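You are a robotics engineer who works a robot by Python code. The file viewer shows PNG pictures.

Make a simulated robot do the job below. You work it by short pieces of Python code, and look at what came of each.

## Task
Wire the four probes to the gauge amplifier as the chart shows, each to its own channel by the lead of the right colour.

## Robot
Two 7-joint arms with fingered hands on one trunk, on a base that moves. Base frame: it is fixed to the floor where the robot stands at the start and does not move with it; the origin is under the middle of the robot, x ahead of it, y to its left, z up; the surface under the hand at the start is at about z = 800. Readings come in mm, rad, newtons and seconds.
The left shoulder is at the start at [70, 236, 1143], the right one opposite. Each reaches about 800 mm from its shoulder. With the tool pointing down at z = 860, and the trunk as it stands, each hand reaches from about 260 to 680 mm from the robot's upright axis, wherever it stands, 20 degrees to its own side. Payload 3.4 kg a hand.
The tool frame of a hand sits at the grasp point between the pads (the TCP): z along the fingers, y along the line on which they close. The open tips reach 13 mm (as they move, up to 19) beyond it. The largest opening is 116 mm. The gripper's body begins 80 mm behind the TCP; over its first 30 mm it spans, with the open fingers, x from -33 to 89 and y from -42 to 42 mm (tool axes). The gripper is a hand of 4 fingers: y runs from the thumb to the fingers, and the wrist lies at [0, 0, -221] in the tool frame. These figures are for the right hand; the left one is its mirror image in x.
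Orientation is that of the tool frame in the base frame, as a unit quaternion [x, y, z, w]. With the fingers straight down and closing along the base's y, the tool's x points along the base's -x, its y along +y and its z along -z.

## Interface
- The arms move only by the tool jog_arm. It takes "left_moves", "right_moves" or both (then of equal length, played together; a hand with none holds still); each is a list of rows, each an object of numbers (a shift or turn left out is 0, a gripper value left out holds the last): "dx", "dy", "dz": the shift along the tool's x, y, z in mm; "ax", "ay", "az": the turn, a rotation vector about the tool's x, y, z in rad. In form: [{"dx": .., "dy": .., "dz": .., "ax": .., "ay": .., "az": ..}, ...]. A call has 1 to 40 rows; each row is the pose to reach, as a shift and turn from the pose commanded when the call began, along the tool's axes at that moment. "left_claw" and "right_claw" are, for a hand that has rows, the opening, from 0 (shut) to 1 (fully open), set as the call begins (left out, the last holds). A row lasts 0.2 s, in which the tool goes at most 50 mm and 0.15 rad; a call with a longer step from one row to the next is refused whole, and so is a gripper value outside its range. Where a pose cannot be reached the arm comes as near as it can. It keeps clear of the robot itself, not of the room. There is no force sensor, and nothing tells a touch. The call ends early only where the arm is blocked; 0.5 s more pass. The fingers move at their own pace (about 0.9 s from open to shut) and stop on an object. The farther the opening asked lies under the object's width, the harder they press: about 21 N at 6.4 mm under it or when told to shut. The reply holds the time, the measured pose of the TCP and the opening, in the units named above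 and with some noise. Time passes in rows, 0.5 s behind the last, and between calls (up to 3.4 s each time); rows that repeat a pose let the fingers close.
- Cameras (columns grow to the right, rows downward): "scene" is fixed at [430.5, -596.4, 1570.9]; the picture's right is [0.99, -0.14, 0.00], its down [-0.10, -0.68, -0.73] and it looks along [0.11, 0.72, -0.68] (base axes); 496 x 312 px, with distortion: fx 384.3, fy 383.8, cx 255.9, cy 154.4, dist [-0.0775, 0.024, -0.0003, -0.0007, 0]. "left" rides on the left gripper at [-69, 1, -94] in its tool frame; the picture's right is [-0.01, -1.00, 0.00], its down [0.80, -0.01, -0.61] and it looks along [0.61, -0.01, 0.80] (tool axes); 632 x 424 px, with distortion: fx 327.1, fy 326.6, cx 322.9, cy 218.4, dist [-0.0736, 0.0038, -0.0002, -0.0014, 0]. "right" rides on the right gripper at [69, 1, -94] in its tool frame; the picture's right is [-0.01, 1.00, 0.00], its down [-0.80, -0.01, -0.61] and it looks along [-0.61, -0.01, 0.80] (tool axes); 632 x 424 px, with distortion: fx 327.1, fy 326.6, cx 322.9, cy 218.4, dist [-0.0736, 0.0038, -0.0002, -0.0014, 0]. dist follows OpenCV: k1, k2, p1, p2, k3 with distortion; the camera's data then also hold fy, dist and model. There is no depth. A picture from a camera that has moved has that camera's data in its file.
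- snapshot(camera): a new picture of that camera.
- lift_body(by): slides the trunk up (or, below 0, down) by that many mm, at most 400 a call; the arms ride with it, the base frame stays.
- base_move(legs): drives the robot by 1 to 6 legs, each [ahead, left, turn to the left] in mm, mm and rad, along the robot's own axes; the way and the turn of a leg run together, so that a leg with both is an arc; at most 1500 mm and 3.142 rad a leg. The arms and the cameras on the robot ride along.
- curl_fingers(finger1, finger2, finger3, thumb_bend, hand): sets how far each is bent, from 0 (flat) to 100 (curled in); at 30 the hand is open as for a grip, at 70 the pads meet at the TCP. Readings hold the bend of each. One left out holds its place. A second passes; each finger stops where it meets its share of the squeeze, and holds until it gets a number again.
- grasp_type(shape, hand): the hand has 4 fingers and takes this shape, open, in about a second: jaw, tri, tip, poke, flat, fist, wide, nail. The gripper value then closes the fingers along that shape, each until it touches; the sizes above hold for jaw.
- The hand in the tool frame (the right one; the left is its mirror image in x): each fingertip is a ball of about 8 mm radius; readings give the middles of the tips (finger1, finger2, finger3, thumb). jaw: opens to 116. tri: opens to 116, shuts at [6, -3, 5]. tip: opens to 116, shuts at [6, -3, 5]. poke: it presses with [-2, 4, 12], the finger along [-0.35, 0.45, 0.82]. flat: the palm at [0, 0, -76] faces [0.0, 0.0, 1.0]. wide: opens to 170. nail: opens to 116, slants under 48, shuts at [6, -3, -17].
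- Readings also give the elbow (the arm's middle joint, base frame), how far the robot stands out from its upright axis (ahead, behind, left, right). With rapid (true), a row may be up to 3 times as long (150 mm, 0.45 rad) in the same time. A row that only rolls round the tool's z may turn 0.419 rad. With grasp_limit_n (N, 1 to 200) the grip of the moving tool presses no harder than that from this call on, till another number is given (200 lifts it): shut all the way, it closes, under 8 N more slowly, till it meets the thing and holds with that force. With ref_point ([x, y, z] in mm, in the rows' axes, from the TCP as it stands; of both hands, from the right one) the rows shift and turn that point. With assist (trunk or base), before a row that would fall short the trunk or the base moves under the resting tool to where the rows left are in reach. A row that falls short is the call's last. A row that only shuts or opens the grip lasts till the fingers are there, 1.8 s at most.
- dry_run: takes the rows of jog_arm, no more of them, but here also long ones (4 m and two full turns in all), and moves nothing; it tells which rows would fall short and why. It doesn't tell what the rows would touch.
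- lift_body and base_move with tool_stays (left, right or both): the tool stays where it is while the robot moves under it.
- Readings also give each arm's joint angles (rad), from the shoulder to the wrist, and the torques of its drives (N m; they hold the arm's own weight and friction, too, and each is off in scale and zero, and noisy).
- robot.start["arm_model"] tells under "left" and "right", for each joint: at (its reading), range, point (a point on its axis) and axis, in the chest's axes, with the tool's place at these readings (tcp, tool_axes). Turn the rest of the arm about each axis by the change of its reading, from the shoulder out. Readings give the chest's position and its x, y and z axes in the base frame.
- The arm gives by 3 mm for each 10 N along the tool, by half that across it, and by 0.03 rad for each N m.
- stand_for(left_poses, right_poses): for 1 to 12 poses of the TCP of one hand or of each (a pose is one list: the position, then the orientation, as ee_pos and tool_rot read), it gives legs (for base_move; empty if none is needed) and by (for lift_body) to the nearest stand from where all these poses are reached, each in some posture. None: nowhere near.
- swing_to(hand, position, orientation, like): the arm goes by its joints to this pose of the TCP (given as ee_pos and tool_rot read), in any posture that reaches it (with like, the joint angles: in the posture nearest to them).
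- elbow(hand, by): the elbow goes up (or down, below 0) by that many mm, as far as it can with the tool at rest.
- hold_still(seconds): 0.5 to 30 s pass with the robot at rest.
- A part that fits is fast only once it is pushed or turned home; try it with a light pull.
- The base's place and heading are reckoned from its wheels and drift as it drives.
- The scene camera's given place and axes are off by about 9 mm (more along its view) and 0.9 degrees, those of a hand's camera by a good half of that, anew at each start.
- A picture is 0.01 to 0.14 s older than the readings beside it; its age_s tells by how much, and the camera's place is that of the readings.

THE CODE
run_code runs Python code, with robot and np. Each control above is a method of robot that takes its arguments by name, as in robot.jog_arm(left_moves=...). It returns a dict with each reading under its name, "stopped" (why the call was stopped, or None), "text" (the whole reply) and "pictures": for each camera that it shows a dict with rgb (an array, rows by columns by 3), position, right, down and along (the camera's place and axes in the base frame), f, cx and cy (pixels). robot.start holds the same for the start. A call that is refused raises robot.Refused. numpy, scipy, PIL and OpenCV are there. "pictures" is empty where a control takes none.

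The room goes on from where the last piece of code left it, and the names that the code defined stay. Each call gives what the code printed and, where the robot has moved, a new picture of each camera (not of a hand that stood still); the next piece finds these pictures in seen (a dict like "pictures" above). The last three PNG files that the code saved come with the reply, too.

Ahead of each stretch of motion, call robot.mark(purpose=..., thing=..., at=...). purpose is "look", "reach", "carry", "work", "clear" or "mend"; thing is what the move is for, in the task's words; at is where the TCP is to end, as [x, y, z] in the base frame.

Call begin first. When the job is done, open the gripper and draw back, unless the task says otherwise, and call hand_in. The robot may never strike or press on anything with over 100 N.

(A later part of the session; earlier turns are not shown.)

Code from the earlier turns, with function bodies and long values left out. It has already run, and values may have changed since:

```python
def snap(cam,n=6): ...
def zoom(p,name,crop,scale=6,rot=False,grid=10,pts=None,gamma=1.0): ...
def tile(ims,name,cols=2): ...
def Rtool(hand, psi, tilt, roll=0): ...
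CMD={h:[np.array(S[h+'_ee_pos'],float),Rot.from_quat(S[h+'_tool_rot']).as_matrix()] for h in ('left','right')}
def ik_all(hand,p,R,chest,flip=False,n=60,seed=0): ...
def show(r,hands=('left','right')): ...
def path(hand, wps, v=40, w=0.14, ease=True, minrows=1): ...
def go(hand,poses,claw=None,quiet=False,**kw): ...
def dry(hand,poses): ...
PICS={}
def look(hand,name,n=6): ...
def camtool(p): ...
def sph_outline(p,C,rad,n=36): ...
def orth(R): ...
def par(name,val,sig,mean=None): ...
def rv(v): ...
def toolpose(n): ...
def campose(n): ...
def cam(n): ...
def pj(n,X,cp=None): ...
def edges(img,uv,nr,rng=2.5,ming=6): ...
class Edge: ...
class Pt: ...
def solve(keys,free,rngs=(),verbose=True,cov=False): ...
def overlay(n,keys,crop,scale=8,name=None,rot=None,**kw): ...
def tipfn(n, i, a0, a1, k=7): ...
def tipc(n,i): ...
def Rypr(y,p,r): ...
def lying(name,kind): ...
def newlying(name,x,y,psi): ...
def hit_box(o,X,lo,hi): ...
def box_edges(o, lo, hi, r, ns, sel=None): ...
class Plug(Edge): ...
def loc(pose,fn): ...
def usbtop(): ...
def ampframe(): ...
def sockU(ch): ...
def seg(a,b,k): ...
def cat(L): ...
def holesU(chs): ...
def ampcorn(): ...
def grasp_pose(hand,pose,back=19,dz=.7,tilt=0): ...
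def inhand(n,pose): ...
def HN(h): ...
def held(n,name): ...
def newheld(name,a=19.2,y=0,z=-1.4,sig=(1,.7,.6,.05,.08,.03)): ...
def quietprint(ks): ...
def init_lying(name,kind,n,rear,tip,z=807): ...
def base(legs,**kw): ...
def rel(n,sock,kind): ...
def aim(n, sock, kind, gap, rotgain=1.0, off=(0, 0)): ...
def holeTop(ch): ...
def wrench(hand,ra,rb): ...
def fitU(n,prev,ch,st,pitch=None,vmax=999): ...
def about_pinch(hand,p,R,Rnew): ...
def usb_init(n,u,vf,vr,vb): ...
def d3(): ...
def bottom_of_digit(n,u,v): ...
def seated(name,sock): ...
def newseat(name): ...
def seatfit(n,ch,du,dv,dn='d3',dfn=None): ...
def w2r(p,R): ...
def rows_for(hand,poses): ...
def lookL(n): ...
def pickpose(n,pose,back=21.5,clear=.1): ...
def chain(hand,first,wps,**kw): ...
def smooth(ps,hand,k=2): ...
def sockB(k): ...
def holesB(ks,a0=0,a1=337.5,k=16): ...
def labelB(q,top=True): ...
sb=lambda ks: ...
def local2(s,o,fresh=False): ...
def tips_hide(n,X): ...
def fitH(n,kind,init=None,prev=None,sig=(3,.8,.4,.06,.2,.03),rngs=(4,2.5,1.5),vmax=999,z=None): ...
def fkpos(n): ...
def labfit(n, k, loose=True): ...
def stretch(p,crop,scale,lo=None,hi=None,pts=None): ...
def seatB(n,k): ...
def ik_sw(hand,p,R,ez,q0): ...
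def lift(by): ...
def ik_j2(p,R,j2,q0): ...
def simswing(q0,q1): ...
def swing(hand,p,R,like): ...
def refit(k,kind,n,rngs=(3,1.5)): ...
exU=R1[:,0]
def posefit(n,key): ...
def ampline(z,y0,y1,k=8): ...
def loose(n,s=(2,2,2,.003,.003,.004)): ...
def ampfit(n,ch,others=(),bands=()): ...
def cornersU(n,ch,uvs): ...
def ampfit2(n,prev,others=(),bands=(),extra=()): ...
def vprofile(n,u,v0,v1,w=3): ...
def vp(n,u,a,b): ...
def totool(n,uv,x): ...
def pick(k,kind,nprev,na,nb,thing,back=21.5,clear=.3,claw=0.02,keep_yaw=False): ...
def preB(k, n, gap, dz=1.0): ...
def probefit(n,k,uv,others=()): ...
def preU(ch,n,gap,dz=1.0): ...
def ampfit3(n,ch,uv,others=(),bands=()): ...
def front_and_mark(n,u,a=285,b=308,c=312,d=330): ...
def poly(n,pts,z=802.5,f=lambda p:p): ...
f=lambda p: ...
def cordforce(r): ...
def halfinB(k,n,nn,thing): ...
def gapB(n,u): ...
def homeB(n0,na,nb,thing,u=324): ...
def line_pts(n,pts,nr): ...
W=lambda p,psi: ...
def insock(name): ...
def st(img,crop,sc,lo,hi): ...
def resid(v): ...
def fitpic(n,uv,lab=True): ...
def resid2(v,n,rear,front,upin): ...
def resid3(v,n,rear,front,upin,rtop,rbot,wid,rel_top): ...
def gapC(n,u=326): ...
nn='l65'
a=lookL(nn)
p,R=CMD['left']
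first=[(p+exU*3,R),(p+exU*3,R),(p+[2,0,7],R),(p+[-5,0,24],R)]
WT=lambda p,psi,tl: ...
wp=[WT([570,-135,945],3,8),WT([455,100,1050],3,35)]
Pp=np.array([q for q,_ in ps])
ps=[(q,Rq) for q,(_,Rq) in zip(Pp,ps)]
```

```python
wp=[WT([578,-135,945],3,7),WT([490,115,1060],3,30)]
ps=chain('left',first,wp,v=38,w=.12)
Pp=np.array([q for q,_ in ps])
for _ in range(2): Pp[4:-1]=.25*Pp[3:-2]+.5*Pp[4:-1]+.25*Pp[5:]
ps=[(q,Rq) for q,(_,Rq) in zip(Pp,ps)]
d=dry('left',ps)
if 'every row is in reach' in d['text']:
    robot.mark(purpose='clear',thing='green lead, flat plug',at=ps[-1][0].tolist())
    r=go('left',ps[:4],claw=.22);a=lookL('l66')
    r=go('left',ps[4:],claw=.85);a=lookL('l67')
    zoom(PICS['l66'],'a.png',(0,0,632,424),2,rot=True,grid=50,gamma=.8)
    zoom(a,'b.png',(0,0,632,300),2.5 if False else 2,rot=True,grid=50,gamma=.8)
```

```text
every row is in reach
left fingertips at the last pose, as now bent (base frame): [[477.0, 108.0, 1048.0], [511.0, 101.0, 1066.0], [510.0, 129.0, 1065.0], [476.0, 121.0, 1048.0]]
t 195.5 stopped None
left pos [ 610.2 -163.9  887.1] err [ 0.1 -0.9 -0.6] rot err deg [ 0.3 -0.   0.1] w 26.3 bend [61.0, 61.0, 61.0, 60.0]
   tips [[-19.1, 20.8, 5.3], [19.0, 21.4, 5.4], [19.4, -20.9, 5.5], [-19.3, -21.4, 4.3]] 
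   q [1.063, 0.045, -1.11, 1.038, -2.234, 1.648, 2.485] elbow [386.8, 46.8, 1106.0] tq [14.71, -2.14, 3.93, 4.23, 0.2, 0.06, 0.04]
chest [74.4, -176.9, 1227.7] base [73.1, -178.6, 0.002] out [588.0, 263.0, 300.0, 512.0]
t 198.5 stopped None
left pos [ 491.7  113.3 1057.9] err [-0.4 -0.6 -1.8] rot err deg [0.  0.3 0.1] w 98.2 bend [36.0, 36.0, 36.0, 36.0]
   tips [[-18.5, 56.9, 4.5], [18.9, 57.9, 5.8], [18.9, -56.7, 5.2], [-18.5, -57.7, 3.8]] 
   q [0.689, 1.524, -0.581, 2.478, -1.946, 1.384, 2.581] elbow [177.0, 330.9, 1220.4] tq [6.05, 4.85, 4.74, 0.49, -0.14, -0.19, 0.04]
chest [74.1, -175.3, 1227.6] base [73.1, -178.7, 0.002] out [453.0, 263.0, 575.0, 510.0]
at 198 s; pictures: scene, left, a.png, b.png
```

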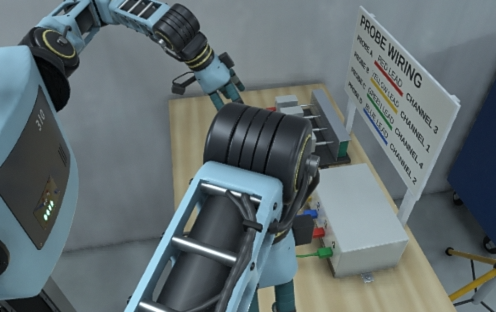

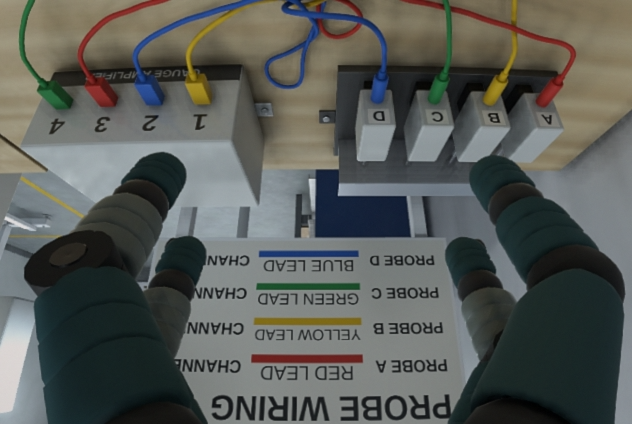

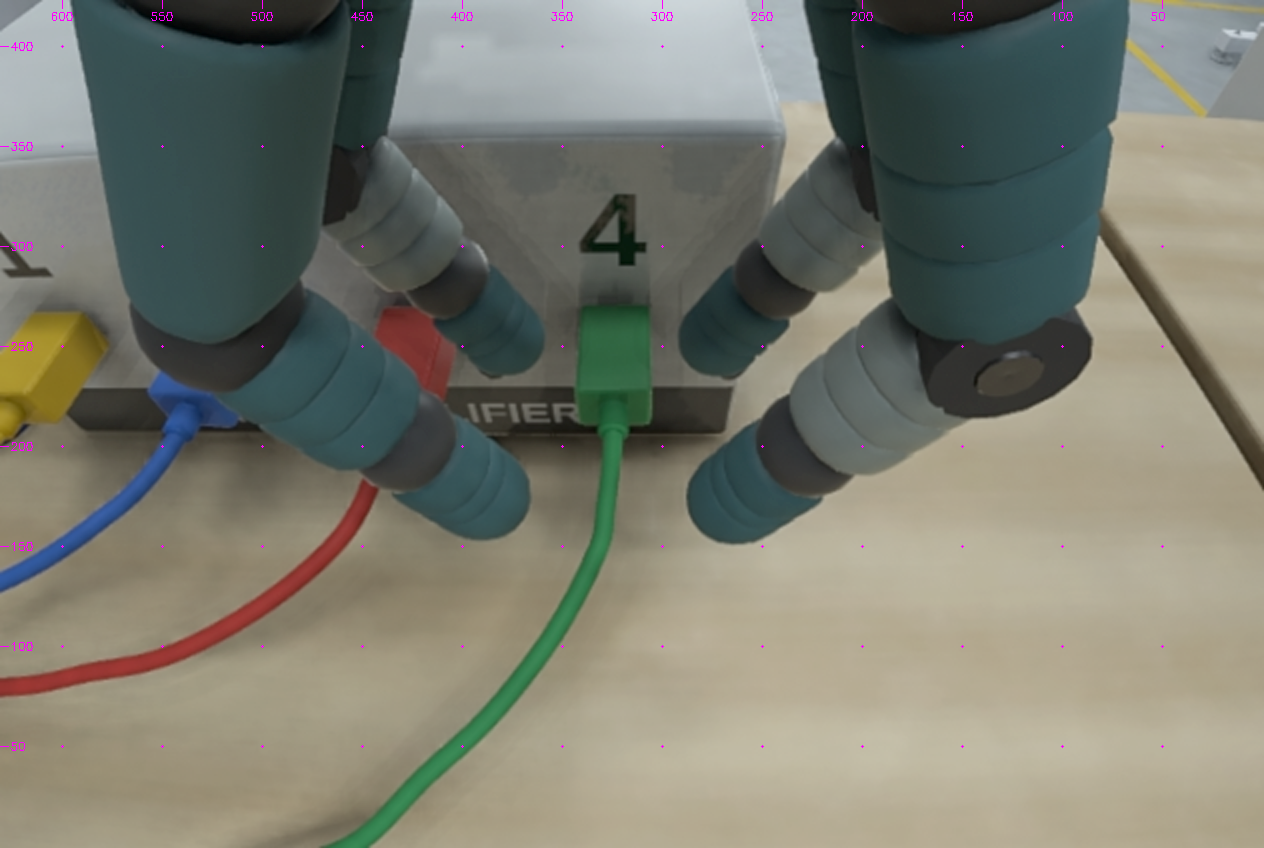

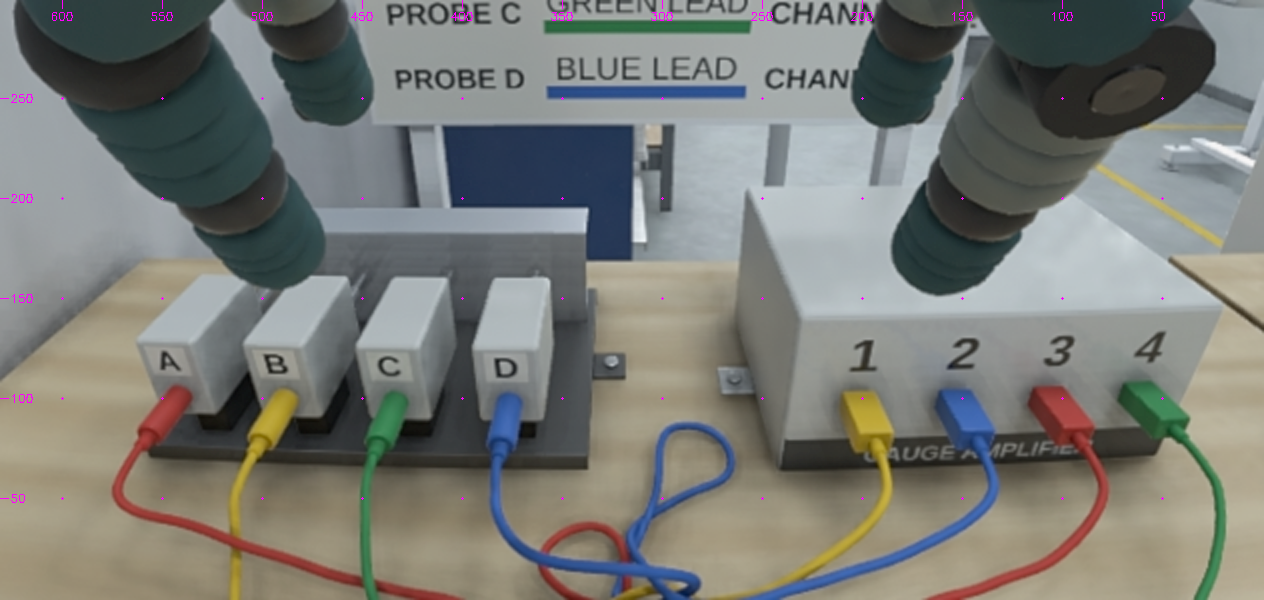

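```python
n='l67';PICS[n]['rgb']=np.mean([lookL('l67_%d'%i)['rgb'].astype(float) for i in range(6)],0).astype(np.uint8)
loose(n,(2,2,2,.004,.004,.004))
ks=[]
for k in 'ABCD':
    o=Plug('f'+k,n,'bar',(lambda k=k:sockB(k)));ks.append('f'+k)
for c in (1,2,3,4):
    o=Plug('f%d'%c,n,'usb',(lambda c=c:sockU(c)));ks.append('f%d'%c)
for k in 'ABCD': Edge('labf'+k,n,labelB(k))
solve(ks+['labf'+k for k in 'ABCD'],['pose_'+n],(3,2,1.2),verbose=2)
overlay(n,ks[:4],(355,55,580,140),6,'a.png',gamma=.8,grid=0)
overlay(n,ks[4:],(25,55,230,140),6,'b.png',gamma=.8,grid=0)
zoom(seen['scene'],'c.png',(335,0,470,210),5,grid=0)
```

```text
{'fA': (32, 0.21), 'fB': (34, 0.38), 'fC': (34, 0.32), 'fD': (34, 0.49), 'f1': (54, 0.48), 'f2': (54, 0.55), 'f3': (54, 0.42), 'f4': (46, 0.84), 'labfA': (32, 0.2), 'labfB': (32, 0.1), 'labfC': (32, 0.18), 'labfD': (32, 0.29)}
  pose_l67 [2.307, -0.812, 5.567, -0.002, 0.016, 0.003] +- [0.523, 0.21, 0.361, 0.0, 0.003, 0.0]
at 198 s; pictures: a.png, b.png, c.png
```

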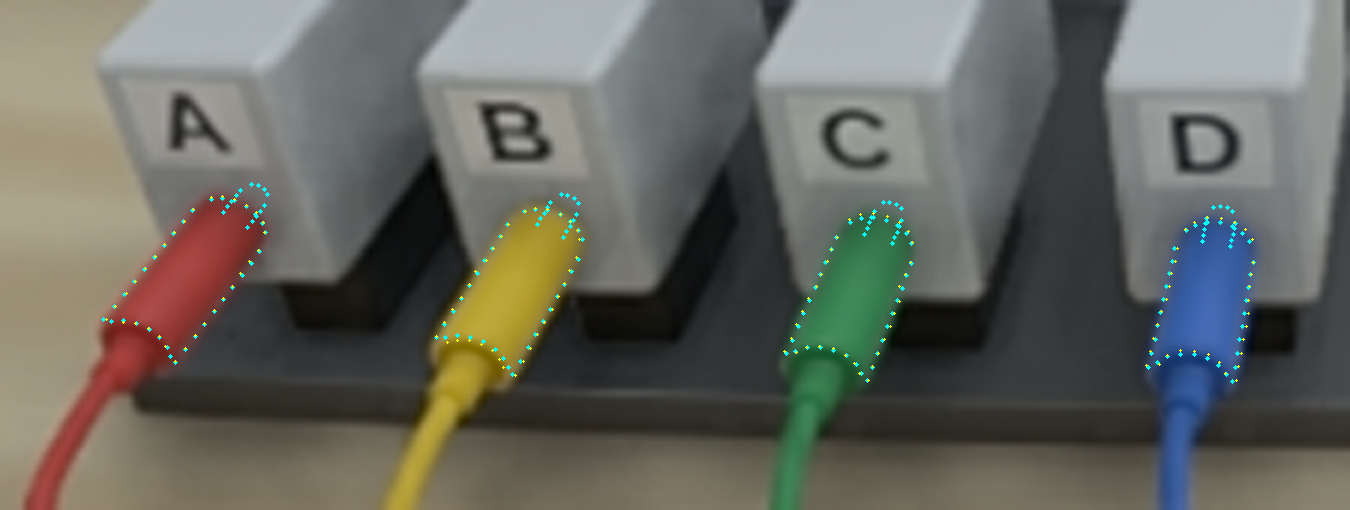

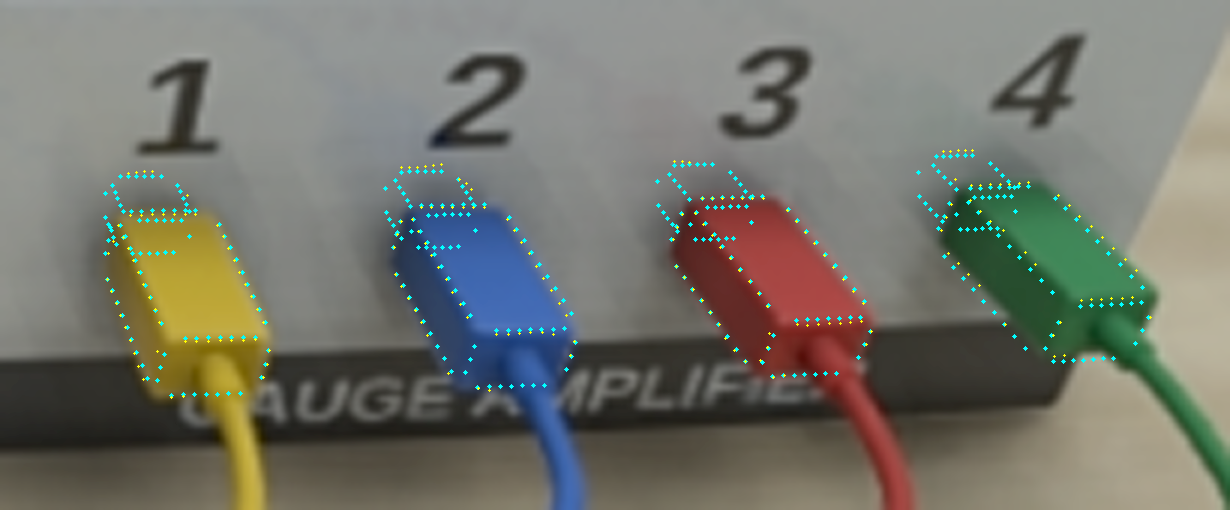

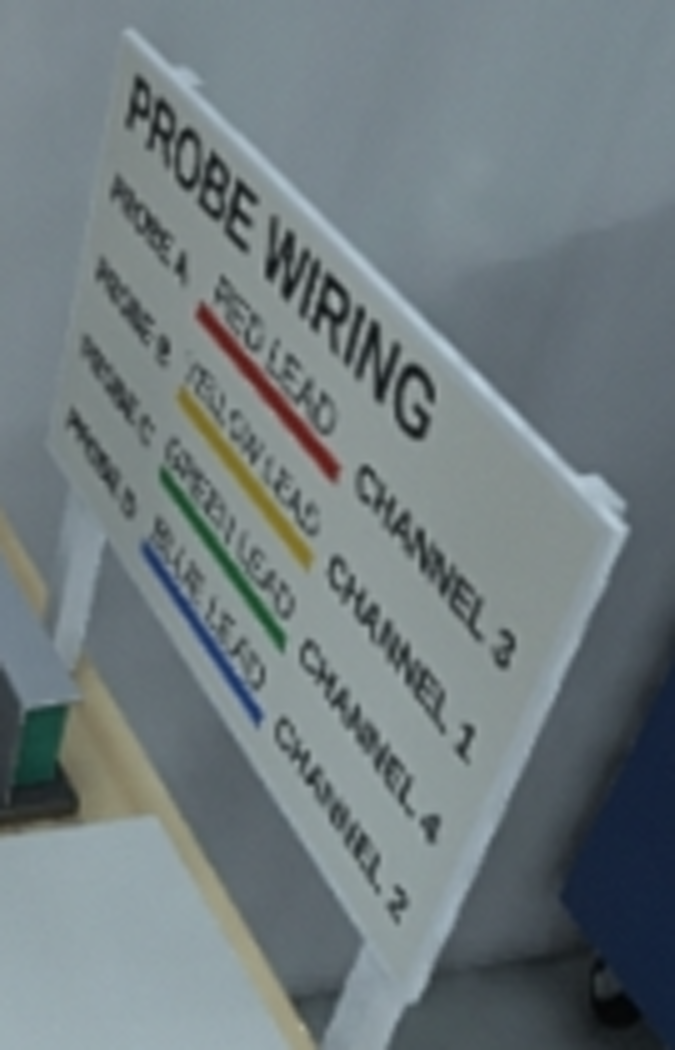

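Request:
hand_in()

```text
Handed in.
```

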